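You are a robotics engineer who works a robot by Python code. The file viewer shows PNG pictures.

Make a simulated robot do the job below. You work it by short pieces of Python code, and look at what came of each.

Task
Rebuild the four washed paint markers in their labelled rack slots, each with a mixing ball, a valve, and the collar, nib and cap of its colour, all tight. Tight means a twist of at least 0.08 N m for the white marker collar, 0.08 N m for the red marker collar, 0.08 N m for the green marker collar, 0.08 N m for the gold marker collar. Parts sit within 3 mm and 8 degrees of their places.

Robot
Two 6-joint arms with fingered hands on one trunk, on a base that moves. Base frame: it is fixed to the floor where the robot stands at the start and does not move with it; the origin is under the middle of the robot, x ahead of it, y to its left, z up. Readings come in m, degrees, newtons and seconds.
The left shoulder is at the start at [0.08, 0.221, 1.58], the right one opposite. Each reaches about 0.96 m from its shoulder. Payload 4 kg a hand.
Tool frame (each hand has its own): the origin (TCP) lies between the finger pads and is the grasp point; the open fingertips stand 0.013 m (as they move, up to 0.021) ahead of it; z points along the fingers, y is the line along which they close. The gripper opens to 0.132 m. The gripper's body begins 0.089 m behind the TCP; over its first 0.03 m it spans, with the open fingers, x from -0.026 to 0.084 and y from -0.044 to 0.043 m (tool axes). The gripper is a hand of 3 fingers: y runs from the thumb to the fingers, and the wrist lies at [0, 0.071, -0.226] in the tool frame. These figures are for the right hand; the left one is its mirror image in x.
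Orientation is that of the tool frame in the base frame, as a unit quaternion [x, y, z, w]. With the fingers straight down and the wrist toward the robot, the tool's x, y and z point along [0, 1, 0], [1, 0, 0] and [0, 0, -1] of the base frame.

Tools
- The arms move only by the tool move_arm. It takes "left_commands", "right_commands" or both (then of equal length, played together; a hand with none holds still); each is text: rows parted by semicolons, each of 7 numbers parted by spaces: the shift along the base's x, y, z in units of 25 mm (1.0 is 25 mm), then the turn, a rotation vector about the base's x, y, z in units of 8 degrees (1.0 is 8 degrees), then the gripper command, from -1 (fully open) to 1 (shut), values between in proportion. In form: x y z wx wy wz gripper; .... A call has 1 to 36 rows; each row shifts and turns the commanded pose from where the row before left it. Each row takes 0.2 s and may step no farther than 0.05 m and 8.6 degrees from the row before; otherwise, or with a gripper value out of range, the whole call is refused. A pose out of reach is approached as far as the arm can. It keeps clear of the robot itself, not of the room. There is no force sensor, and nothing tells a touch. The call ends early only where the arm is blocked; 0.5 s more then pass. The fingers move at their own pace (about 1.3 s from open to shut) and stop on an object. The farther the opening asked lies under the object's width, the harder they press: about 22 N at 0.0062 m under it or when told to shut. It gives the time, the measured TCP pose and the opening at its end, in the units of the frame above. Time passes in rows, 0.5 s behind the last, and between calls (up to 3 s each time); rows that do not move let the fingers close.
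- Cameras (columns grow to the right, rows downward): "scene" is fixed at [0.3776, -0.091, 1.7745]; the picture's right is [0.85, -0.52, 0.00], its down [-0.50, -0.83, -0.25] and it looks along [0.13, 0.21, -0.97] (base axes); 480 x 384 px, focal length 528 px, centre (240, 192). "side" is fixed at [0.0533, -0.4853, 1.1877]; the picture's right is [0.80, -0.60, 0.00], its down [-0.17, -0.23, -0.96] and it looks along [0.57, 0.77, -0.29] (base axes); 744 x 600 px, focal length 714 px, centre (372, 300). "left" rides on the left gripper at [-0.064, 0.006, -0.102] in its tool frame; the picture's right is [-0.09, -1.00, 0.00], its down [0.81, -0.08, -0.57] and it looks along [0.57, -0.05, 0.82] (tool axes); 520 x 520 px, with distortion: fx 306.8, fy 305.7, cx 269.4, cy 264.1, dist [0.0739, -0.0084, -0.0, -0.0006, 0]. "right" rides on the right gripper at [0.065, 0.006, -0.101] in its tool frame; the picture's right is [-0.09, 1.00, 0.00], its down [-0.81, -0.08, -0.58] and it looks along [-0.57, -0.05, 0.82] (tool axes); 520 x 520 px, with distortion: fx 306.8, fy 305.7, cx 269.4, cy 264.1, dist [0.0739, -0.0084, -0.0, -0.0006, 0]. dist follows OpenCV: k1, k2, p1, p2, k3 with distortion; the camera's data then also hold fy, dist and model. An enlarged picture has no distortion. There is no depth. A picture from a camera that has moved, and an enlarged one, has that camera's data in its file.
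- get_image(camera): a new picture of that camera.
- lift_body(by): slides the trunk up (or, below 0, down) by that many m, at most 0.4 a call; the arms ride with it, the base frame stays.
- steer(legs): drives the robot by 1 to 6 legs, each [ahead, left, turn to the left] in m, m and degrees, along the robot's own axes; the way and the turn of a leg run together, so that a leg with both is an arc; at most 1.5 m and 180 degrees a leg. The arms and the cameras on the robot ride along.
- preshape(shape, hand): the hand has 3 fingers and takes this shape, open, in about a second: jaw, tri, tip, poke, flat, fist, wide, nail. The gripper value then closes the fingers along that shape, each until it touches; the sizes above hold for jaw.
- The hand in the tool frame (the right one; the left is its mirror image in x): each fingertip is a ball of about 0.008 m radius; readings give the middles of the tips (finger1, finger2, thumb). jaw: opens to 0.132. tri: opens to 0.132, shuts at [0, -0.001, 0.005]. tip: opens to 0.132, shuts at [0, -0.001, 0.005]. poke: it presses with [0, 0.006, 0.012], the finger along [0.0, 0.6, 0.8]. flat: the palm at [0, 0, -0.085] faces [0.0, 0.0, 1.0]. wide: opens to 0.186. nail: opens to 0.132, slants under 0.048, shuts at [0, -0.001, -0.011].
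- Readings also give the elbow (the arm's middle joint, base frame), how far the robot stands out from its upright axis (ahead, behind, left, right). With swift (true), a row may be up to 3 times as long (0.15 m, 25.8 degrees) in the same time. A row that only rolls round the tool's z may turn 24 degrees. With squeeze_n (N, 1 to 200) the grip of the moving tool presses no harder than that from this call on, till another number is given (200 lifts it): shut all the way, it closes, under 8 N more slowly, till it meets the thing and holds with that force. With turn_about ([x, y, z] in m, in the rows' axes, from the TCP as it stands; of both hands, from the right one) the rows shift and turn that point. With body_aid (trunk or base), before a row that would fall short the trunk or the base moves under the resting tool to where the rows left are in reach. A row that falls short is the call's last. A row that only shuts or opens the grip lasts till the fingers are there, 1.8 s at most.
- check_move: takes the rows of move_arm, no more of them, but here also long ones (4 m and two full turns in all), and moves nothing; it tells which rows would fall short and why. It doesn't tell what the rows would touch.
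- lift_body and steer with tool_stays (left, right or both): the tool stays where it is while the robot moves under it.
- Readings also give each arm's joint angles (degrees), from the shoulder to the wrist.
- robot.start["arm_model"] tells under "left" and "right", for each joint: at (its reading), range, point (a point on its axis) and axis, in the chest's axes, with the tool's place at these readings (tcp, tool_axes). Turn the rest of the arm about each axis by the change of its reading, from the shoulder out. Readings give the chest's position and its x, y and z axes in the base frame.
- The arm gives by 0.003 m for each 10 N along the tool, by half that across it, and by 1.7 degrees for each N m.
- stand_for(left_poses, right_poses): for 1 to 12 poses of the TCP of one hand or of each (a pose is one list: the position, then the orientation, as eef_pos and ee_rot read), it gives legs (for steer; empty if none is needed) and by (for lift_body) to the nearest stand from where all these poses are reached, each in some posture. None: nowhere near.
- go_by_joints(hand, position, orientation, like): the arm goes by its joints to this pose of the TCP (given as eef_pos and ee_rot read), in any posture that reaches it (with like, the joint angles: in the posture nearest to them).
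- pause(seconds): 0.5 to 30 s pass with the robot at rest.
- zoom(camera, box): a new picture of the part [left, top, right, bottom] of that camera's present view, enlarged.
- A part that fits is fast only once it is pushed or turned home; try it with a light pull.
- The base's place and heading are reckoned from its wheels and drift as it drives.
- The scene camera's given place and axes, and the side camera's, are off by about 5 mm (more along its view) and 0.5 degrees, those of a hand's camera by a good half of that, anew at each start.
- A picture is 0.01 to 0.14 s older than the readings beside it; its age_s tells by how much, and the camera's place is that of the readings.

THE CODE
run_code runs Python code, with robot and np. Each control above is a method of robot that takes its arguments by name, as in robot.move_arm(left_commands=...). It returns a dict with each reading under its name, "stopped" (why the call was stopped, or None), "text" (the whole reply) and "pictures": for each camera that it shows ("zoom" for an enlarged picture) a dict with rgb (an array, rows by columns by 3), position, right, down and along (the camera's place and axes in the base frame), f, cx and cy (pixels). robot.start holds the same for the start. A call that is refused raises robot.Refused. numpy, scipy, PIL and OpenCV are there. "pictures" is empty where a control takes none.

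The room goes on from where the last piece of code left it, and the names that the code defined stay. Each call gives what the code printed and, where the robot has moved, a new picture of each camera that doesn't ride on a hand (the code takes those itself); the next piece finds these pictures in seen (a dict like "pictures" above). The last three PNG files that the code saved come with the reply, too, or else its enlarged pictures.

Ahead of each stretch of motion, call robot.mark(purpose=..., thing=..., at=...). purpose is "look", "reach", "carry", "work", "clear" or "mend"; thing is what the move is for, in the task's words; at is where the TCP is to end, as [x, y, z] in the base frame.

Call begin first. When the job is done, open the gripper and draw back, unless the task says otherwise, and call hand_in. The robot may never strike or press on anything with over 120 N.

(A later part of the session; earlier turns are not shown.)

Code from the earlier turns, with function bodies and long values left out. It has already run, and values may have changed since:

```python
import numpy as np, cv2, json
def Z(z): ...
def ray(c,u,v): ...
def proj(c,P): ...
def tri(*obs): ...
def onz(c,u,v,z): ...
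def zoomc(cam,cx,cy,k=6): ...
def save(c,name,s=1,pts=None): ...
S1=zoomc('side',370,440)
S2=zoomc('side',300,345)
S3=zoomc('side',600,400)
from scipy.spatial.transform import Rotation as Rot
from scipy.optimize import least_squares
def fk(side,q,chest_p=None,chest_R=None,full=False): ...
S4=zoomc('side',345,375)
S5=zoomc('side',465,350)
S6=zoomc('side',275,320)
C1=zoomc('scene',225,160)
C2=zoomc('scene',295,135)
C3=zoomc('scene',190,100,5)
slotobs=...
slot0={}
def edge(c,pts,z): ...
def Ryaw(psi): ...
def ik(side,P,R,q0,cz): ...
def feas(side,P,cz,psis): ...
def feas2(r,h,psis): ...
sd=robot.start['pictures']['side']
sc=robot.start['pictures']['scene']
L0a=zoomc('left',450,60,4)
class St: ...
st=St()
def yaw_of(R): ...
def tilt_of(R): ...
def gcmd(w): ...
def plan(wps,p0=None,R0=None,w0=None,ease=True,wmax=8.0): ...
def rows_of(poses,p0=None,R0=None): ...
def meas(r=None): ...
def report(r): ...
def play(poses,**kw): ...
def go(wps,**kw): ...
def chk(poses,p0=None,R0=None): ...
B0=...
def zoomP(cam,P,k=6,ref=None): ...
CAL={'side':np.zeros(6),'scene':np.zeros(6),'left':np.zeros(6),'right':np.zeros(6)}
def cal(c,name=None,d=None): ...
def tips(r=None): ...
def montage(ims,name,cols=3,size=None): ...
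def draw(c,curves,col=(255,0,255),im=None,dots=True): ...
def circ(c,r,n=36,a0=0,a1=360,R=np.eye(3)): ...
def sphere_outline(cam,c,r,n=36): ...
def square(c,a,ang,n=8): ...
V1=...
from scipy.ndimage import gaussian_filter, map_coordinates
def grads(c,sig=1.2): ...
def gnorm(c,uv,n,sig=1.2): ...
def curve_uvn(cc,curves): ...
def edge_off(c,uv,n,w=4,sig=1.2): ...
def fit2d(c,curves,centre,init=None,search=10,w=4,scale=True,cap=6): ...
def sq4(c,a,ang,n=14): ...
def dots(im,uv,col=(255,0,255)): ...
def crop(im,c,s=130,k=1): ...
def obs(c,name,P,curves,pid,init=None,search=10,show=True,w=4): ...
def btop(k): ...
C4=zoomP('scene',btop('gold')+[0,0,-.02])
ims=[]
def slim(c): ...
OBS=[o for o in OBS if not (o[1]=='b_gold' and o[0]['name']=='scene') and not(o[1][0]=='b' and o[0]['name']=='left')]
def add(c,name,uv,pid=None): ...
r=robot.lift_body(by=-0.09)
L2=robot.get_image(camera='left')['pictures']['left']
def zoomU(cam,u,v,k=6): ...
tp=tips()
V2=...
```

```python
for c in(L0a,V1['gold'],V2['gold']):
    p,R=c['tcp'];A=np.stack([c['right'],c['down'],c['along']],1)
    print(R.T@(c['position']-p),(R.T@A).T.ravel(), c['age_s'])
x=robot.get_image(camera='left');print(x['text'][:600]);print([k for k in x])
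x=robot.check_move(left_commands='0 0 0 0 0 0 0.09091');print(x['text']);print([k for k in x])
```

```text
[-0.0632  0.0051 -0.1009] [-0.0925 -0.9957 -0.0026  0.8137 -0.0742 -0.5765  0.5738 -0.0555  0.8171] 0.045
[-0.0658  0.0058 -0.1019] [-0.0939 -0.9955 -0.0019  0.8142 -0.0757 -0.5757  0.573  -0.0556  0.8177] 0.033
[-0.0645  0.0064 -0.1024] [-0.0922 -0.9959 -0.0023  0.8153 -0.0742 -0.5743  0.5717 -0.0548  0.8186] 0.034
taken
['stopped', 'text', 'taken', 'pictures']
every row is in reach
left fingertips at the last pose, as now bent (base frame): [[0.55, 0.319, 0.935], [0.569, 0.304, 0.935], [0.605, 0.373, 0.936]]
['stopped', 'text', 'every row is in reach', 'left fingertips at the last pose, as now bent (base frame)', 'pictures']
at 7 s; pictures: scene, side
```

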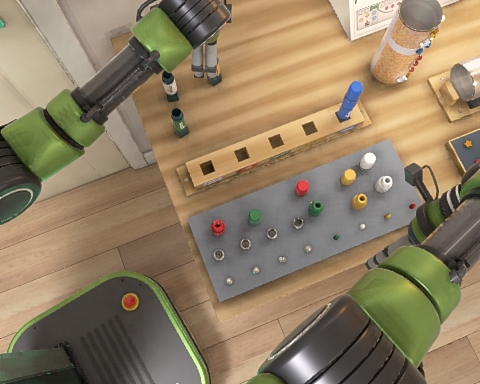

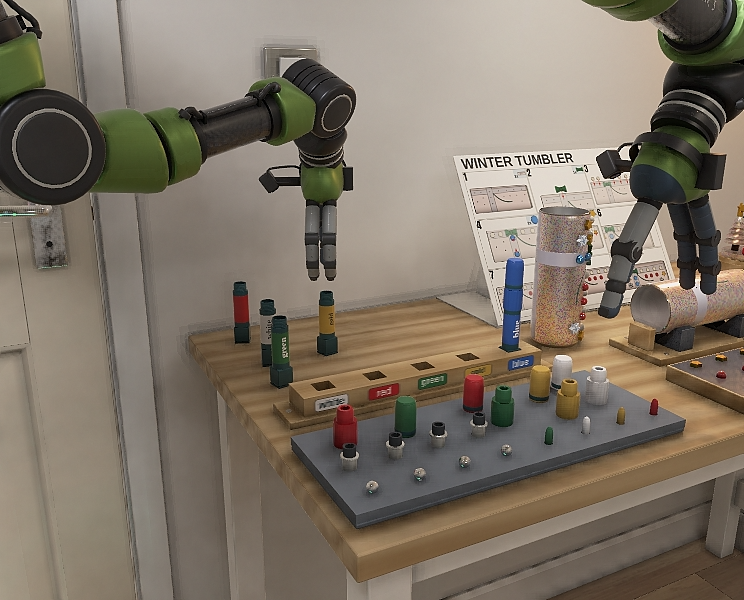

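```python
def ortho(A): u,s,vt=np.linalg.svd(A);return u@vt
def camA(c): return ortho(np.stack([c['right'],c['down'],c['along']],1))
MT=np.array([-0.0644,0.006,-0.1017]);MR=ortho(np.array([[-0.0927,-0.9957,-0.0023],[0.8144,-0.0747,-0.5755],[0.5728,-0.0553,0.8178]]).T)
def tcp_from_cam(c):
    R=camA(c)@MR.T;return c['position']-R@MT,R
POSES={}
def addpose(pid,c,r=None,cmd=None):
    POSES[pid]=dict(eef=meas(r),cam=tcp_from_cam(c),cmd=cmd if cmd is not None else (st.p.copy(),st.R.copy()))
addpose(0,L0a,robot.start,meas(robot.start));addpose(1,V1['gold'],st.log[0][3],(st.log[0][0],st.log[0][1]));addpose(2,V2['gold'])
for k,v in POSES.items(): print(k,v['eef'][0],v['cam'][0],v['cmd'][0],np.degrees(Rot.from_matrix(v['cam'][1]@v['cmd'][1].T).as_rotvec()))
add(V2['gold'],'b_gold',(279.5,385),2)
for i,uv in enumerate([(267,177),(341.5,264.5),(222.5,297),(144,212)]): add(V2['sg'],'corner_gold_%d'%i,uv,2)
# foot corners (bottom)
add(V2['gold'],'foot_gold',(263,28),2);add(V1['gold'],'foot_gold',(348,24),1);add(S4,'foot_gold',(203,162));add(C3,'foot_gold',(324.5,83.5))
add(V2['gfoot'],'foot_green',(427,255),2)
# fingertips, in the hand camera (tool frame points) and in the side camera
add(V2['f'],'tool_f1',(270,175),2);add(V2['f'],'tool_f2',(290,371),2);add(V2['t'] if 0 else V1['t'],'tool_t',(241,245),1)
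add(V1['sf'],'tool_mid',(363.5,305),1);add(V2['sf'],'tool_mid',(366.5,271),2)
TOOLP={'tool_f1':np.array([-.012,.0378,.005]),'tool_f2':np.array([.012,.0378,.005]),'tool_t':np.array([0,-.039,.004]),'tool_mid':np.array([0,.0378,.005])}
TOOLS={'tool_f1':8,'tool_f2':8,'tool_t':14,'tool_mid':np.array([2,8])}
LM={'b_'+k:btop(k) for k in B0};LM['foot_gold']=np.array([.5726,.3533,.812]);LM['foot_green']=np.array([.484,.294,.812])
RACK=np.array([.4753,.1831,.8427,-9.5,.069,.0237])
ORDER=['white','red','green','gold','blue']
def slotP(k,rk=None):
    rk=RACK if rk is None else rk;a=np.radians(rk[3]);return rk[:3]+ORDER.index(k)*rk[4]*np.array([np.cos(a),np.sin(a),0])
def cornerP(k,i,rk=None):
    rk=RACK if rk is None else rk;return slotP(k,rk)+Rot.from_euler('z',rk[3],degrees=True).apply(np.array([[-1,1,0],[1,1,0],[1,-1,0],[-1,-1,0]][i])*rk[5]/2)
TRUE={}
def handcam(c,p,R,d=None):
    o=dict(c);o['position']=p+R@MT;o['right'],o['down'],o['along']=(R@MR).T;return cal(o,'left',d)
GROUPS={'b_':None}
def bundle(sig=dict(eef=(.0007,.1),cam=(.0006,.1),cmd=(.002,.3)),verbose=True):
    global RACK
    names=sorted(LM);pids=sorted(POSES)
    x0=np.r_[CAL['side'],CAL['scene'],CAL['left'],RACK,np.concatenate([LM[n] for n in names]),np.zeros(6*len(pids))]
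    def unpack(x):
        C={'side':x[:6],'scene':x[6:12],'left':x[12:18]};rk=x[18:24];L={n:x[24+3*i:27+3*i] for i,n in enumerate(names)};o=24+3*len(names)
        T={k:(POSES[k]['cam'][0]+x[o+6*i:o+6*i+3],Rot.from_rotvec(x[o+6*i+3:o+6*i+6]).as_matrix()@POSES[k]['cam'][1]) for i,k in enumerate(pids)}
        return C,rk,L,T
    def f(x,rep=False):
        C,rk,L,T=unpack(x);res=[]
        for c,n,uv,pid in OBS:
            cc=handcam(c,*T[pid],C['left']) if c['name']=='left' else cal(c,d=C[c['name']])
            s=1.5 if c['name']=='left' else .6
            if n.startswith('slot_'):P=slotP(n[5:],rk)
            elif n.startswith('corner_'):P=cornerP(n.split('_')[1],int(n[-1]),rk)
            elif n.startswith('tool_'):P=T[pid][0]+T[pid][1]@TOOLP[n];s=TOOLS[n]
            else:P=L[n];s*=(2 if n.startswith('foot') else 1)
            e=proj(cc,P)[0]-uv;res.append(e/s)
            if rep and np.abs(e/s).max()>1.5:print('  ',n,c['name'],pid,np.round(e,1))
        for k in pids:
            for src,(sp,sr) in sig.items():
                if src=='cmd' and k==0:continue
                p,R=POSES[k][src];dp=T[k][0]-p;dr=np.degrees(Rot.from_matrix(T[k][1]@R.T).as_rotvec());res+= [dp/sp,dr/sr]
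                if rep and verbose>1:print('  pose',k,src,np.round(dp*1e3,2),np.round(dr,2))
        for n,(sp,sr) in {'side':(.005,.5),'scene':(.005,.5),'left':(.003,.3)}.items(): res+=[C[n][:3]/np.array([sp,sp,sp*1.6]),np.degrees(C[n][3:])/sr]
        for g in GROUPS:
            zs=np.array([L[n][2] for n in names if n.startswith(g)]);res.append((zs-zs.mean())/1e-4)
        res.append([(L['foot_gold'][2]-L['foot_green'][2])/2e-4])
        for n in names: res.append((L[n]-LM[n])/.05)
        return np.concatenate(res)
    s=least_squares(f,x0,x_scale=np.r_[np.full(21,1e-3),.1,np.full(len(x0)-22,1e-3)],loss='soft_l1',f_scale=2.)
    C,rk,L,T=unpack(s.x);CAL.update(C);RACK=rk.copy();LM.update(L);TRUE.update(T)
    f(s.x,True);cov=np.linalg.inv(s.jac.T@s.jac);sdv=np.sqrt(np.diag(cov))
    print('cost',s.cost,len(s.fun)-len(s.x))
    for i,n in enumerate(('side','scene','left')):print(n,np.round(C[n][:3]*1e3,2),np.round(np.degrees(C[n][3:]),3),'+-',np.round(sdv[6*i:6*i+3]*1e3,2))
    print('rack',RACK,np.round(sdv[18:24]*1e3,2))
    if verbose:
        for i,n in enumerate(names):print(n,L[n],np.round(sdv[24+3*i:27+3*i]*1e3,2))
bundle(verbose=2)
```

```text
0 [0.7276 0.2205 1.0496] [0.7272 0.2218 1.0485] [0.7276 0.2205 1.0496] [0.068  0.0253 0.0205]
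1 [0.5821 0.3413 1.0291] [0.5811 0.3424 1.0293] [0.5838 0.342  1.03  ] [-0.171  -0.0745 -0.0526]
2 [0.5813 0.342  0.9401] [0.5809 0.3418 0.9407] [0.5838 0.342  0.94  ] [-0.208   0.0332 -0.1516]
  pose 0 eef [-0.15  0.75 -0.64] [0.03 0.   0.02]
  pose 0 cam [ 0.29 -0.57  0.42] [-0.04 -0.02 -0.  ]
  pose 1 eef [-0.49  0.4  -0.1 ] [ 0.01 -0.01  0.05]
  pose 1 cam [ 0.47 -0.66 -0.28] [ 0.03 -0.01 -0.02]
  pose 1 cmd [-2.19 -0.3  -1.  ] [-0.14 -0.08 -0.07]
  pose 2 eef [-0.19  0.06  0.59] [ 0.02  0.04 -0.03]
  pose 2 cam [0.22 0.26 0.  ] [-0.02 -0.03  0.01]
  pose 2 cmd [-2.69  0.06  0.69] [-0.23  0.   -0.15]
cost 11.919094963316535 103
side [0.6  1.45 3.  ] [-0.182 -0.084 -0.138] +- [2.68 2.07 3.62]
scene [-0.92 -3.4  -3.88] [0.107 0.143 0.176] +- [3.44 3.54 3.42]
left [ 1.72  0.43 -2.83] [-0.137 -0.098 -0.072] +- [0.65 0.54 0.78]
rack [ 0.4798  0.19    0.8348 -9.4456  0.0698  0.0239] [  0.66   0.91   1.17 163.4    0.25   0.16]
b_gold [0.591  0.3531 0.8946] [0.43 0.46 1.05]
b_green [0.4787 0.2914 0.8946] [0.63 0.69 1.05]
b_red [0.5124 0.472  0.8946] [0.96 1.51 1.05]
b_white [0.5012 0.3652 0.8946] [0.65 0.71 1.05]
foot_gold [0.5791 0.3631 0.8017] [0.53 0.58 1.33]
foot_green [0.4892 0.3032 0.8017] [0.82 0.84 1.34]
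at 7 s; pictures: none, as the robot has not moved
```

```python
st.off=TRUE[2][0]-st.p   # true minus commanded
def aim(P,psi,ty=0.,tx=0.): return np.array(P)-Ryaw(psi)@np.array([tx,ty,0])-st.off
g=LM['b_gold'];tgt=aim([g[0],g[1],0.870],-126.5,.002);print(tgt)
r=go([dict(p=[tgt[0],tgt[1],0.92],w=0.05,v=0.015,r=0.012),dict(p=tgt,w=0.036,v=0.015)])
L3=robot.get_image(camera='left')['pictures']['left'];L3['name']='left';save(L3,'l.png',1.5);addpose(3,L3)
V3={'b':zoomU('left',270,260,3),'sf':zoomU('side',326,322,6)}
montage([V3['b'],V3['sf']],'a.png',2)
```

```text
[0.5948 0.3546 0.8693]
t 8.7 stopped None pos [0.5918 0.3555 0.8688] err mm [-3.   0.9 -0.5] yaw -126.62 rot err [-0.11  0.04 -0.12] w 0.0367 chest [0.0048, 0.0014, 1.4882] q [9.4, 14.5, 0.0, 75.4, -30.2, -62.3, -128.3]
at 9 s; pictures: scene, side, l.png, a.png
```

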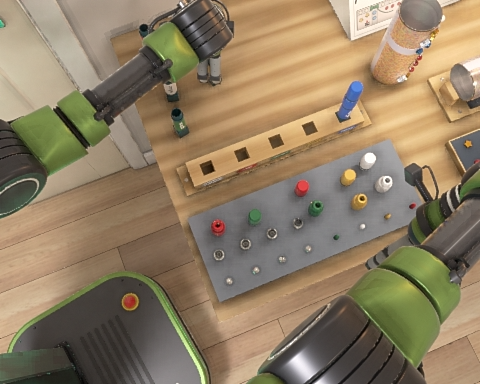

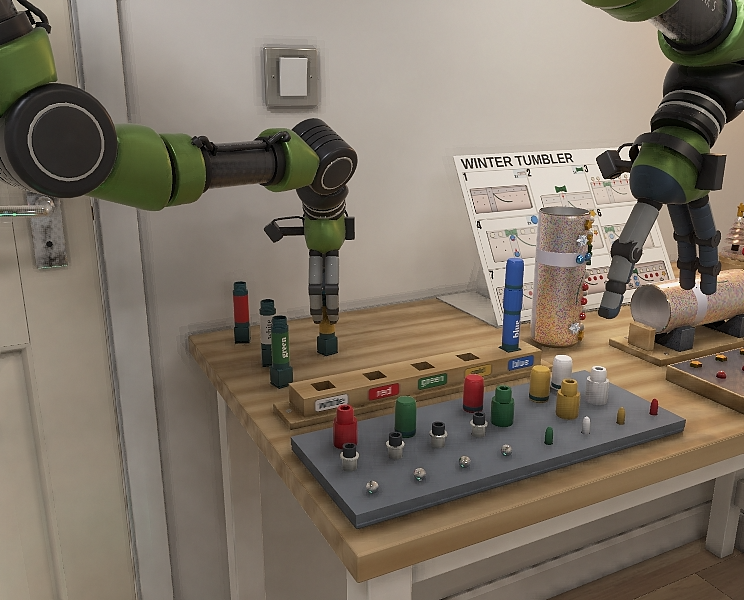

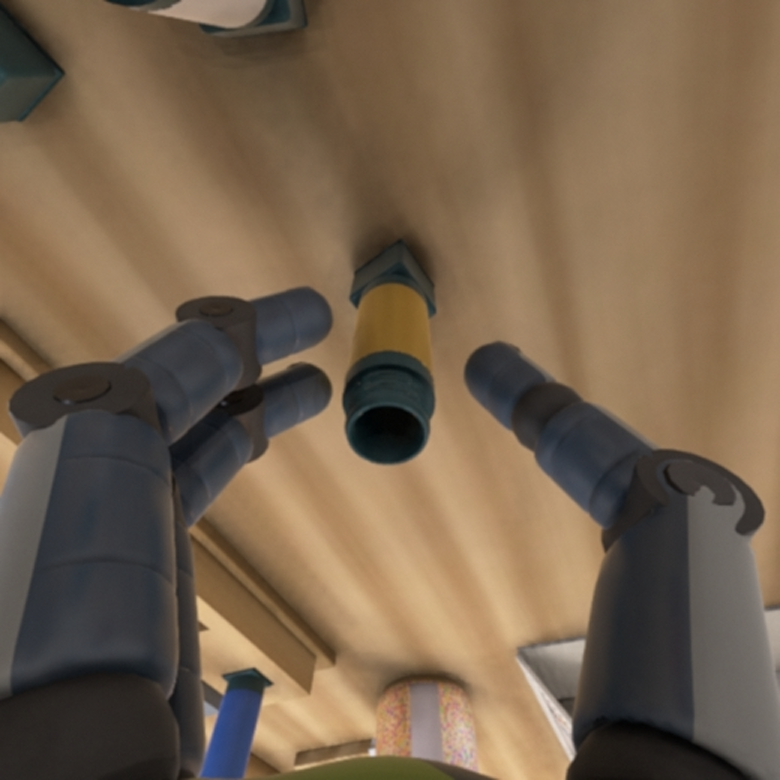

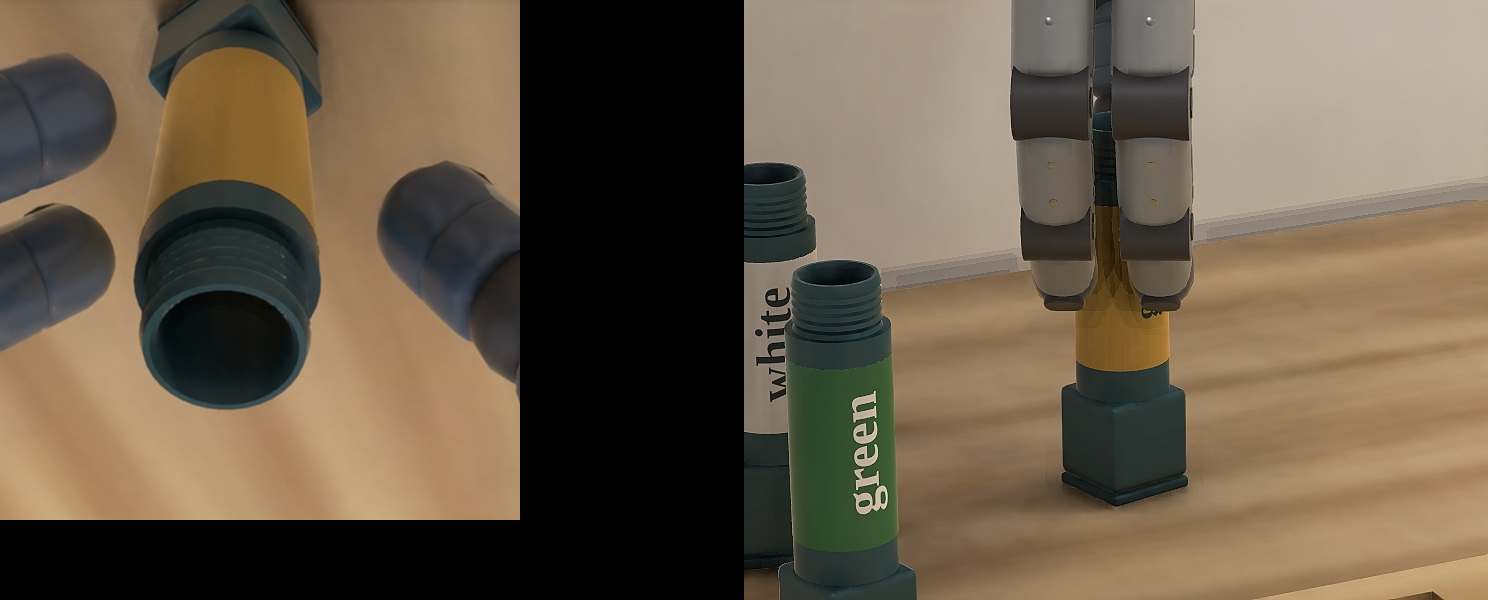

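```python
def fitmodel(model,x0,cams,free=None,ws=(8,5,3,3),prior=None,verbose=True,step=None):
    """model(x,cc)->list of 3D curves; cams: picture dicts whose pose is already calibrated"""
    x=np.array(x0,float);free=list(range(len(x))) if free is None else list(free);xi=x.copy()
    for w in ws:
        E=[]
        for c in cams:
            uv,n=curve_uvn(c,model(x,c,x));H,W=c['rgb'].shape[:2]
            d,ok,gm=edge_off(c,uv,n,w*c.get('wk',1));ok&=(uv[:,0]>4)&(uv[:,1]>4)&(uv[:,0]<W-4)&(uv[:,1]<H-4)
            if 'mask' in c: ok&=c['mask'](uv)
            E.append((uv+d[:,None]*n,n,ok*np.sqrt(np.minimum(gm,5)/5)/c.get('wk',1)))
        xr=x.copy()
        def f(y):
            xx=x.copy();xx[free]=y;r=[]
            for c,(e,n,wt) in zip(cams,E):
                uv=np.concatenate([proj(c,P) for P in model(xx,c,xr)]);r.append(((uv-e)*n).sum(1)*wt)
            if prior is not None: r.append(((xx-xi)/np.array(prior))[free])
            return np.concatenate(r)
        s=least_squares(f,x[free],loss='cauchy',f_scale=max(.6,w/5),x_scale='jac',max_nfev=30);x[free]=s.x
    if verbose:
        o=0
        for c,(e,n,wt) in zip(cams,E):
            r=s.fun[o:o+len(wt)];o+=len(wt);m=wt>0
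            print('   ',c['name'],'n',m.sum(),'/',len(wt),'med %.2f'%np.median(abs(r[m])),'inl %.2f'%(abs(r[m])<.8).mean())
    return x
def over(c,curves,col=(255,0,255),im=None): return dots(c['rgb'] if im is None else im,np.concatenate([proj(c,P) for P in curves]),col)
def rev_curves(cc,o,R,arcs,sils,n=24):
    """o origin, R axes; arcs (r,z,kind[,span]) kind full/near/far; sils (r1,z1,r2,z2)"""
    q=R.T@(cc['position']-o);az=np.degrees(np.arctan2(q[1],q[0]));D=np.hypot(q[0],q[1]);out=[]
    for a in arcs:
        r,z,kind=a[:3];sp=a[3] if len(a)>3 else 70
        a0,a1={'full':(0,360),'near':(az-sp,az+sp),'far':(az+180-sp,az+180+sp)}[kind]
        out.append(circ(o+R@[0,0,z],r,2*n if kind=='full' else n,a0,a1,R))
    for r1,z1,r2,z2 in sils:
        for sg in(1,-1):
            t=np.radians(az)+sg*np.arccos(np.clip(r1/D,0,1));e=np.array([np.cos(t),np.sin(t),0])
            out.append(o+np.linspace(r1*e+[0,0,z1],r2*e+[0,0,z2],n//2+2)@R.T)
    return out
def poseR(x): return Rot.from_rotvec(np.radians([x[3],x[4],0])).as_matrix()@Rot.from_euler('z',x[5],degrees=True).as_matrix()
def foot_curves(cc,o,R,a,z0,z1,oref,Rref,n=10):
    q=Rref.T@(cc['position']-oref);out=[]
    for k in range(4):
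        nn=np.array([np.cos(k*np.pi/2),np.sin(k*np.pi/2),0]);t=np.array([-nn[1],nn[0],0])
        if (q-nn*a/2)@nn>0.15*np.linalg.norm(q[:2]):
            out.append(o+np.linspace(nn*a/2-t*a*.4+[0,0,z0],nn*a/2+t*a*.4+[0,0,z0],n)@R.T)
    return out
# x: pos(3) tilt(2) yaw, then sizes
BD=np.array([.0112,.0305,.0735,.080,.093,.0080,.0088,.0222])
def barrel(x,cc,xr,top=True):
    o,R=x[:3],poseR(x);rb,zl0,zl1,zs,zt,ri,ro,a=x[6:14] if len(x)>6 else BD
    arcs=[(rb,zl0,'near'),(rb,zl1,'near')]+([(ri,zt,'near',80),(ro,zt,'far',60)] if top else [])
    return rev_curves(cc,o,R,arcs,[(rb,zl0+.002,rb,zl1-.002)])+foot_curves(cc,o,R,a,0.0003,0,xr[:3],poseR(xr))
def hc(c,pid): o=handcam(c,*TRUE[pid]);o['wk']=2;return o
x0=np.r_[g[0],g[1],.8017,0,0,4,BD]
cams=[cal(S2),hc(V2['gold'],2),hc(V1['gold'],1)]
x=fitmodel(barrel,x0,cams,[0,1,2,5,6,7,8,10,11,12,13],ws=(5,4,3,2));print(x)
g2=LM['b_green'];x2=fitmodel(barrel,np.r_[g2[0],g2[1],x[2],0,0,4,x[6:]],[cal(S2),cal(C3)],[0,1,5,6,7,8,10,11,12,13],ws=(5,4,3,2));print(x2)
montage([over(c,barrel(x,c,x)) for c in cams[1:]],'a.png',2)
save(over(cams[0],barrel(x,cams[0],x)+barrel(x2,cams[0],x2)),'b.png',1.5)
```

```text
side n 96 / 144 med 0.24 inl 0.91
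    left n 143 / 144 med 0.25 inl 0.90
    left n 141 / 144 med 0.25 inl 0.90
[0.5911 0.3529 0.8008 0.     0.     3.8612 0.0115 0.0339 0.0759 0.08   0.0936 0.0078 0.0092 0.022 ]
    side n 141 / 144 med 0.24 inl 0.94
    scene n 138 / 144 med 0.30 inl 0.84
[0.4785 0.2908 0.8008 0.     0.     2.7085 0.0114 0.0341 0.076  0.08   0.0939 0.008  0.0088 0.0213]
at 9 s; pictures: a.png, b.png
```

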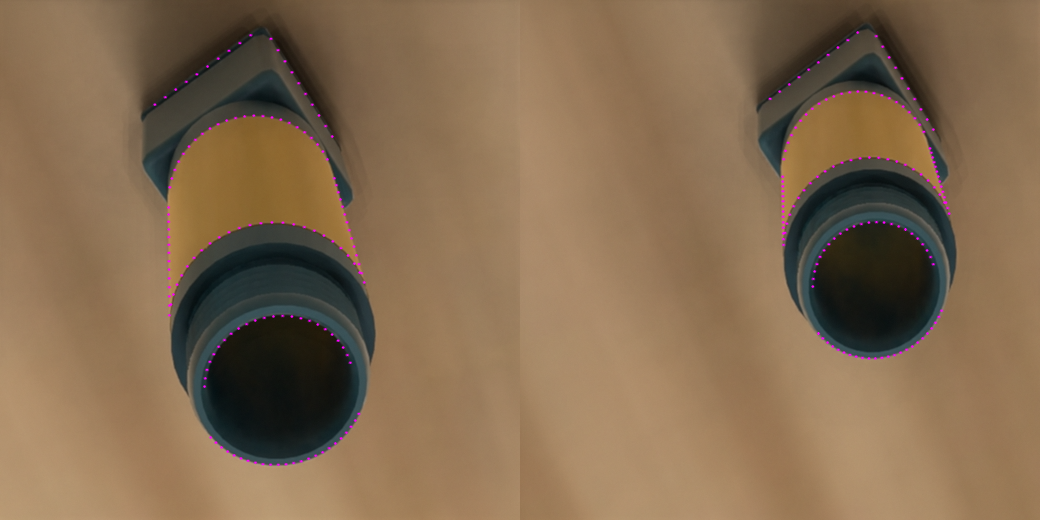

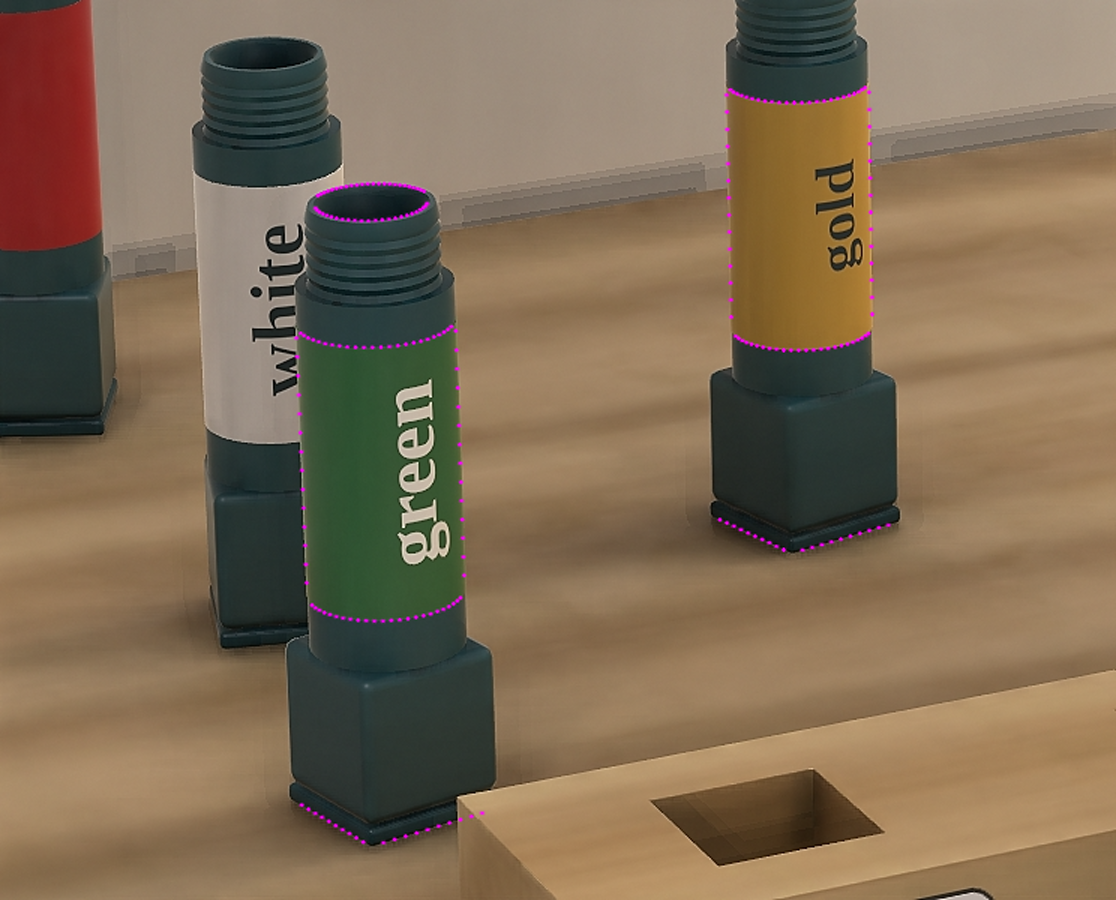

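```python
BD=np.array([.0115,.034,.076,.082,.0938,.0079,.009,.022])
def posest(pid):
    a,b=POSES[pid]['eef'],POSES[pid]['cam'];R=ortho(a[1]+b[1]);TRUE[pid]=((a[0]+b[0])/2,R);return TRUE[pid]
def intool(P,pid): p,R=TRUE[pid];return R.T@(np.array(P)-p)
posest(3)
c=hc(V3['b'],3);xg=x[:6].copy()
x3=fitmodel(barrel,xg,[c],[0,1,2],ws=(6,4,3,2));print(x3,xg,intool(x3[:3]+[0,0,.064],3))
x3b=fitmodel(barrel,xg,[c],[0,1],ws=(6,4,3,2));print(x3b,intool(x3b[:3]+[0,0,.064],3))
print(st.last['left_fingertips'],TRUE[3][0]-st.p)
tp=TRUE[3][0]+np.array(st.last['left_fingertips'])@TRUE[3][1].T
def sph(cc,c,r,n=36):
    d=c-cc['position'];D=np.linalg.norm(d);d=d/D;e1=np.cross(d,[0.3,0.2,1]);e1/=np.linalg.norm(e1);e2=np.cross(d,e1)
    return circ(c-d*r*r/D,r*np.sqrt(1-(r/D)**2),n,R=np.stack([e1,e2,d],1))
s=cal(V3['sf'])
montage([over(c,barrel(x3,c,x3)+[sph(c,t,r_) for t,r_ in zip(tp,(.008,.008,.009))]),over(s,[sph(s,t,r_) for t,r_ in zip(tp,(.008,.008,.009))])],'a.png',2)
```

```text
left n 131 / 144 med 0.26 inl 0.70
[0.5907 0.3537 0.8006 0.     0.     3.8612] [0.5911 0.3529 0.8008 0.     0.     3.8612] [0.0002 0.0019 0.0038]
    left n 131 / 144 med 0.25 inl 0.70
[0.5906 0.3537 0.8008 0.     0.     3.8612] [0.0001 0.0019 0.0037]
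[[-0.0122, 0.0262, 0.0051], [0.0124, 0.0257, 0.0049], [0.0003, -0.0264, 0.0039]] [-0.0032  0.0008 -0.0009]
at 9 s; pictures: a.png
```

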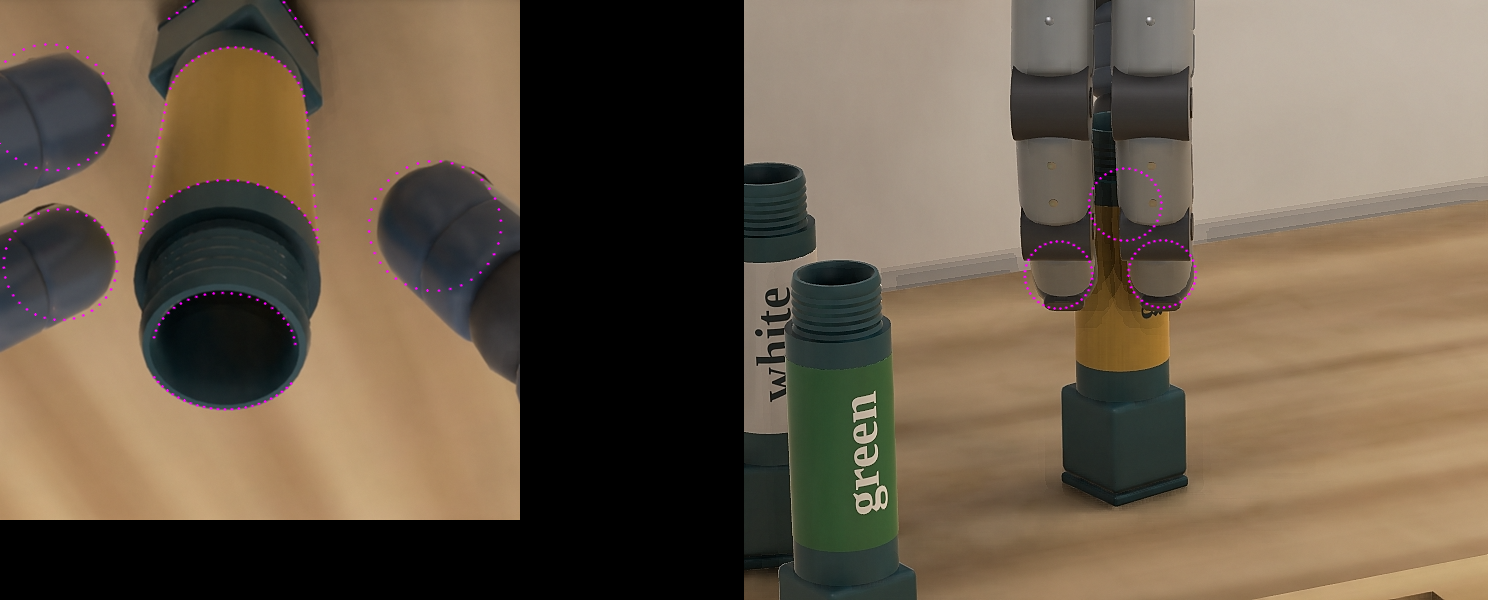

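```python
add(V3['b'],'b_gold',proj(c,x3[:3]+[0,0,.0938])[0],3)
def grip(w,n=None,rows=1):
    kw={} if n is None else dict(squeeze_n=n)
    return play([(st.p,st.R,w)]*rows,**kw)
r=grip(0,10);print(r['left_fingertips'])
PID=[4]
def snap():
    pid=PID[0];PID[0]+=1
    L=robot.get_image(camera='left')['pictures']['left'];L['name']='left';addpose(pid,L);posest(pid);st.L=L;st.pid=pid
    print('pose',pid,TRUE[pid][0],'true-cmd',np.round((TRUE[pid][0]-st.p)*1e3,1));return pid
def zl(P,k=4,pid=None):
    pid=st.pid if pid is None else pid
    u,v=proj(handcam(st.L,*TRUE[pid]),P)[0];z=zoomU('left',u,v,k);z['pid']=pid;return hc(z,pid)|{'raw':z}
def zs(P,k=6,cam='side'):
    u,v=proj(cal({'side':sd,'scene':sc}[cam],cam),P)[0];z=zoomU(cam,u,v,k);return cal(z)|{'raw':z}
snap()
c=zl(x3[:3]+[0,0,.06],3);s=zs(x3[:3]+[0,0,.04])
x4=fitmodel(barrel,x3,[c],[0,1,2,3,4,5],ws=(6,4,3,2));print(x4,intool(x4[:3]+poseR(x4)@[0,0,.064],st.pid))
montage([over(c,barrel(x4,c,x4)),over(s,barrel(x4,s,x4))],'a.png',2)
```

```text
t 10.1 stopped None pos [0.5915 0.3555 0.8685] err mm [-3.3  0.9 -0.8] yaw -126.62 rot err [-0.11  0.04 -0.12] w 0.0146 chest [0.0049, 0.0015, 1.4882] q [9.4, 14.5, 0.0, 75.4, -30.2, -62.3, -128.3]
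[[-0.0119, 0.0138, 0.0045], [0.0112, 0.015, 0.0046], [-0.0004, -0.016, 0.0037]]
pose 4 [0.5914 0.3554 0.8682] true-cmd [-3.5  0.7 -1.1]
    left n 132 / 144 med 0.30 inl 0.80
[ 0.5919  0.3557  0.8014  1.2732 -1.1937  1.2726] [-0.      0.0014  0.0028]
at 10 s; pictures: scene, side, a.png
```

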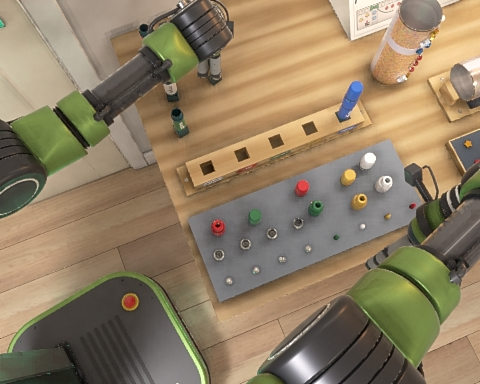

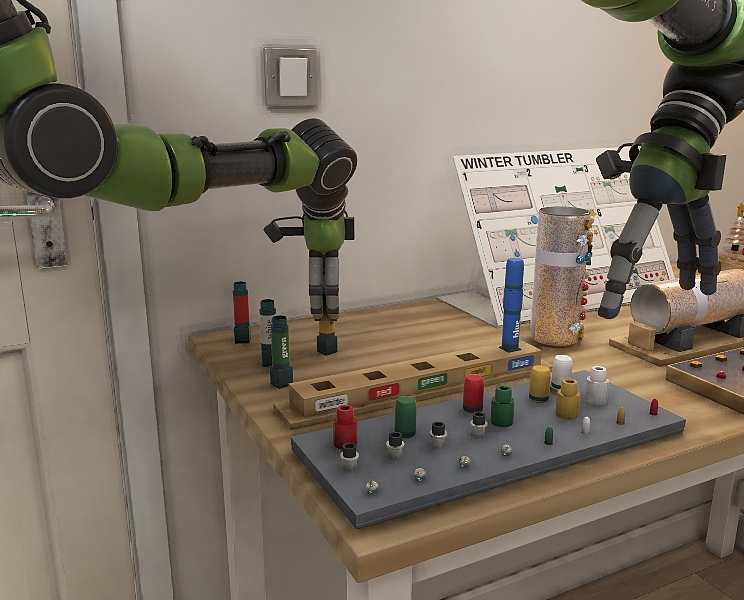

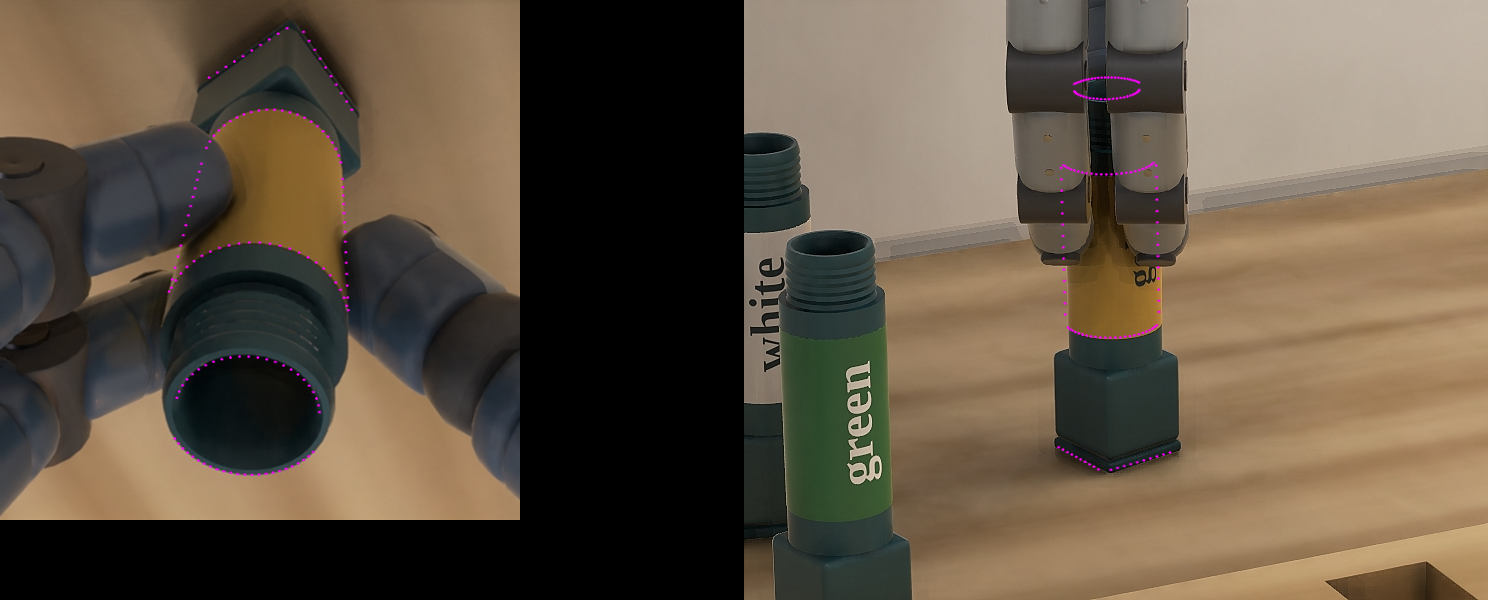

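```python
def Rz(a): return Rot.from_euler('z',a,degrees=True).as_matrix()
def hold(x,pid=None):
    p,R=TRUE[st.pid if pid is None else pid];st.ht=R.T@(x[:3]-p);st.hR=R.T@poseR(x)
def offs(pid=None):
    pid=st.pid if pid is None else pid;p,R=TRUE[pid];cp,cR=POSES[pid]['cmd'];st.off=p-cp;st.offR=R@cR.T
def cmd_for(P,Rp):
    R=Rp@st.hR.T;return np.array(P)-R@st.ht-st.off,st.offR.T@R
def held_x(pid=None):
    p,R=TRUE[st.pid if pid is None else pid];Rp=R@st.hR;z=Rp[:,2];rv=np.cross([0,0,1],z);rv=rv/max(np.linalg.norm(rv),1e-9)*np.arccos(np.clip(z[2],-1,1))
    Y=Rot.from_rotvec(rv).as_matrix().T@Rp
    return np.r_[p+R@st.ht,np.degrees(rv[:2]),np.degrees(np.arctan2(Y[1,0],Y[0,0]))]
x4[5]=3.0;hold(x4);offs()
S=slotP('gold');p1,R1=cmd_for(S+[0,0,.005],Rz(RACK[3]));print(S,p1,yaw_of(R1))
robot.mark(purpose='carry',thing='gold marker barrel',at=[round(float(v),3) for v in p1+[0,0,-.029]])
ps=plan([dict(p=st.p+[0,0,.058],v=.018,r=.03),dict(p=p1+[0,0,.02],R=R1,v=.035,r=.018),dict(p=p1,v=.01)])
chk(ps)
r=play(ps);snap()
x=held_x();c=zl(x[:3]+[0,0,.05],3);c2=zl(x[:3]+[0,0,.0],6);s=zs(x[:3]+[0,0,.03])
montage([over(k,barrel(x,k,x)+sq4(S,RACK[5],RACK[3])) for k in(c,c2)],'a.png',2);save(over(s,barrel(x,s,x)+sq4(S,RACK[5],RACK[3])),'b.png',1.5);save(st.L,'l.png',1.5)
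```

```text
[0.6863 0.1556 0.8348] [0.6909 0.1558 0.9077] -138.9441875354145
every row is in reach
left fingertips at the last pose, as now bent (base frame): [[0.671, 0.156, 0.904], [0.686, 0.137, 0.904], [0.701, 0.166, 0.904]]
t 13.1 stopped None pos [0.6884 0.154  0.9072] err mm [-2.5 -1.8 -0.5] yaw -139.03 rot err [ 0.04  0.09 -0.09] w 0.0145 chest [0.0057, 0.0003, 1.4878] q [-11.0, 31.3, 0.0, 56.7, -32.4, -66.0, -120.5]
pose 5 [0.6882 0.1547 0.9073] true-cmd [-2.6 -1.1 -0.4]
at 13 s; pictures: scene, side, a.png, b.png, l.png
```

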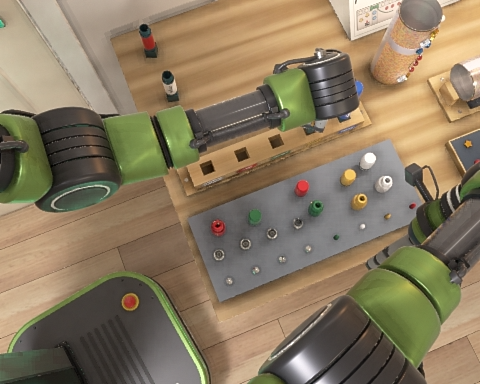

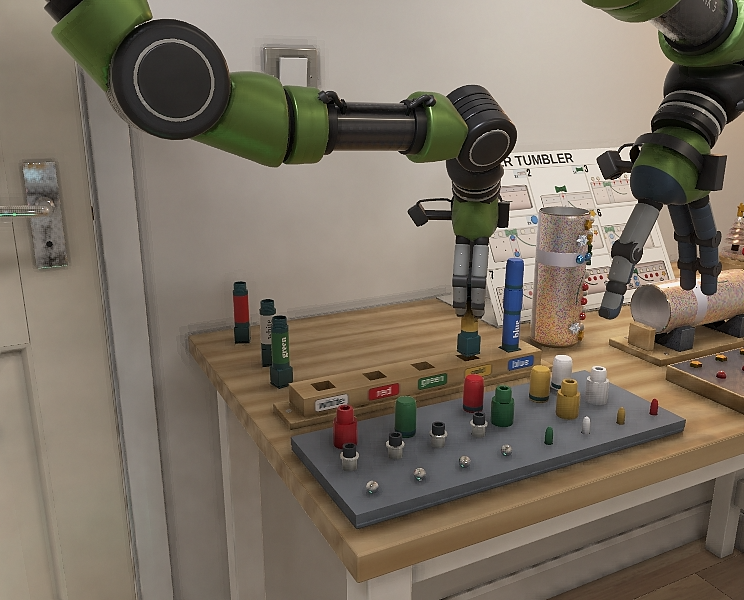

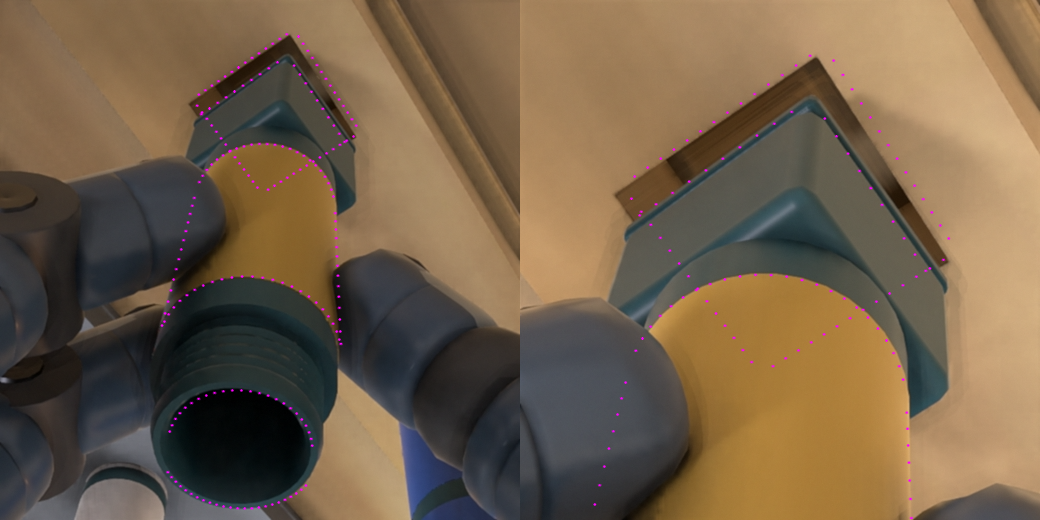

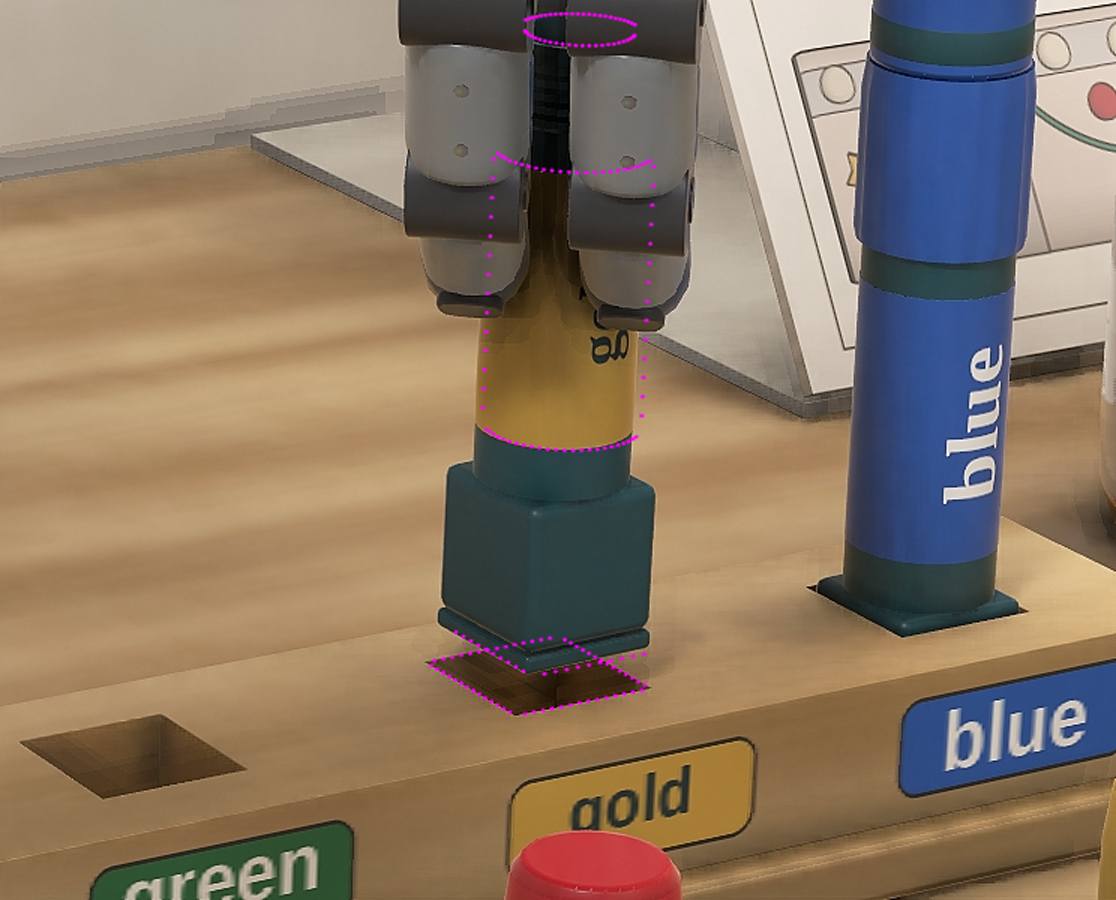

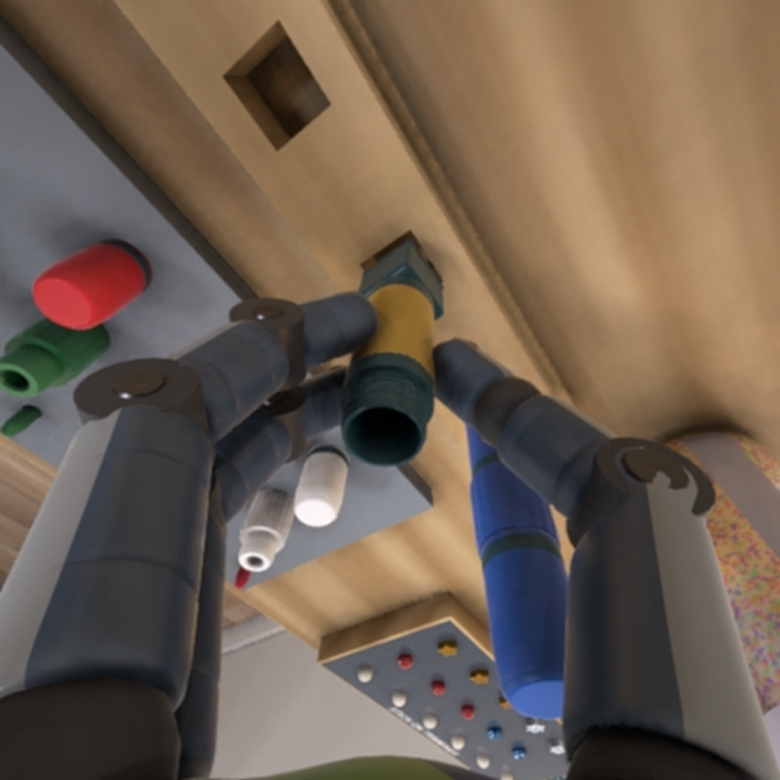

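```python
pid=st.pid
for i,uv in((0,(297,57)),(3,(94,196)),(1,(428,263))): add(c2['raw'],'corner_gold_%d'%i,uv,pid)
cg=zl(slotP('green'),4);cw=zl([.742,.04,.85],5)
def slotfit(c,k,search=12):
    S=slotP(k);cc=c
    raw=c['raw'];x=fitmodel(lambda x,cc,xr:sq4(x[:3],RACK[5],x[3]),np.r_[S,RACK[3]],[c],[0,1,2,3],ws=(8,5,3,2));print(k,(x[:3]-S)*1e3,x[3])
    for i in range(4):
        P=x[:3]+Rz(x[3])@(np.array([[-1,1,0],[1,1,0],[1,-1,0],[-1,-1,0]][i])*RACK[5]/2);add(raw,'corner_%s_%d'%(k,i),proj(c,P)[0],raw.get('pid'))
    return over(c,sq4(x[:3],RACK[5],x[3]))
im=slotfit(cg,'green');save(im,'a.png')
bundle(verbose=2)
```

```text
left n 56 / 56 med 0.12 inl 1.00
green [ 0.4756 -0.873   1.0253] -9.62823252005583
  pose 0 eef [-0.05  0.6  -0.57] [ 0.02 -0.    0.02]
  pose 0 cam [ 0.39 -0.72  0.48] [-0.05 -0.03 -0.  ]
  pose 1 eef [-0.46  0.46 -0.05] [-0.   -0.02  0.02]
  pose 1 cam [ 0.5  -0.6  -0.22] [ 0.02 -0.02 -0.05]
  pose 1 cmd [-2.16 -0.24 -0.95] [-0.15 -0.1  -0.1 ]
  pose 2 eef [-0.24  0.11  0.61] [ 0.02  0.04 -0.05]
  pose 2 cam [0.17 0.31 0.02] [-0.02 -0.03 -0.02]
  pose 2 cmd [-2.74  0.11  0.71] [-0.23  0.01 -0.17]
  pose 3 eef [-0.08 -0.46 -0.25] [-0.01  0.04 -0.04]
  pose 3 cam [ 0.23 -0.2   0.48] [ 0.03 -0.05  0.06]
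  pose 3 cmd [-3.13  0.43 -0.76] [-0.12  0.08 -0.15]
  pose 4 eef [-0.01 -0.2  -0.31] [-0.03  0.05 -0.03]
  pose 4 cam [0.24 0.08 0.33] [ 0.04 -0.07  0.05]
  pose 4 cmd [-3.36  0.69 -1.12] [-0.14  0.09 -0.15]
  pose 5 eef [-0.11  1.2  -0.07] [-0.08  0.06  0.05]
  pose 5 cam [ 0.24 -0.11 -0.33] [ 0.12 -0.07  0.05]
  pose 5 cmd [-2.57 -0.59 -0.56] [-0.04  0.15 -0.04]
cost 23.29220827191871 155
side [ 0.47  1.49 -0.45] [-0.205 -0.071 -0.124] +- [2.11 1.88 2.26]
scene [-0.93 -3.11 -6.89] [0.072 0.14  0.209] +- [3.41 3.43 2.42]
left [ 1.69  0.29 -3.2 ] [-0.12  -0.094 -0.097] +- [0.57 0.51 0.71]
rack [ 0.4793  0.1896  0.8342 -9.5045  0.07    0.024 ] [  0.49   0.57   0.91 120.83   0.16   0.09]
b_gold [0.5909 0.3532 0.8941] [0.41 0.42 0.87]
b_green [0.4783 0.2914 0.8941] [0.47 0.54 0.86]
b_red [0.5121 0.4725 0.8941] [0.79 1.41 0.87]
b_white [0.5009 0.3655 0.8941] [0.51 0.63 0.87]
foot_gold [0.579  0.3633 0.8009] [0.49 0.51 1.02]
foot_green [0.4886 0.3031 0.8009] [0.6  0.68 1.04]
at 13 s; pictures: a.png
```

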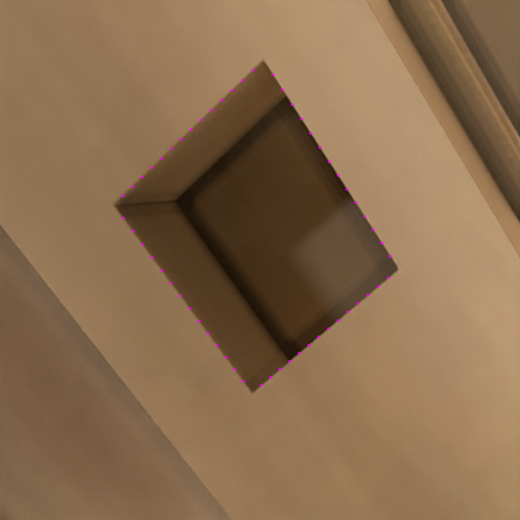

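```python
def rehc(c): return hc(c['raw'],c['raw']['pid'])|{'raw':c['raw']}
def rec(c): return cal(c['raw'])|{'raw':c['raw']}
def barrel2(x,cc,xr):
    o,R=x[:3],poseR(x);rb,zl0,zl1,zs,zt,ri,ro,a=BD
    if cc['name']=='side':
        return rev_curves(cc,o,R,[(rb,zl0,'near')],[(rb,.029,rb,.048)])+foot_curves(cc,o,R,x[6],0.0003,0,xr[:3],poseR(xr),16)
    return rev_curves(cc,o,R,[(rb,zl0,'near',50),(rb,zl1,'near',60),(ri,zt,'near',80),(ro,zt,'far',60)],[])+foot_curves(cc,o,R,x[7],0.0015,0,xr[:3],poseR(xr),16)
c,c2,s=rehc(c),rehc(c2),rec(s)
x=np.r_[held_x(),.0222,.0226]
x=fitmodel(barrel2,x,[c,c2,s],None,ws=(7,4,3,2,2),prior=[.003]*3+[3,3,5,.001,.001]);print(x,(x[:3]-slotP('gold'))*1e3)
S=slotP('gold')
montage([over(k,barrel2(x,k,x)+sq4(S,RACK[5],RACK[3])) for k in(c,c2)],'a.png',2);save(over(s,barrel2(x,s,x)+sq4(S,RACK[5],RACK[3])),'b.png',1.5)
```

```text
left n 123 / 128 med 0.24 inl 0.80
    left n 56 / 128 med 0.10 inl 1.00
    side n 83 / 84 med 0.27 inl 0.86
[ 0.6872  0.1551  0.8399  0.8576 -0.2177 -7.2927  0.0223  0.0216] [0.7557 0.1458 5.776 ]
at 13 s; pictures: a.png, b.png
```

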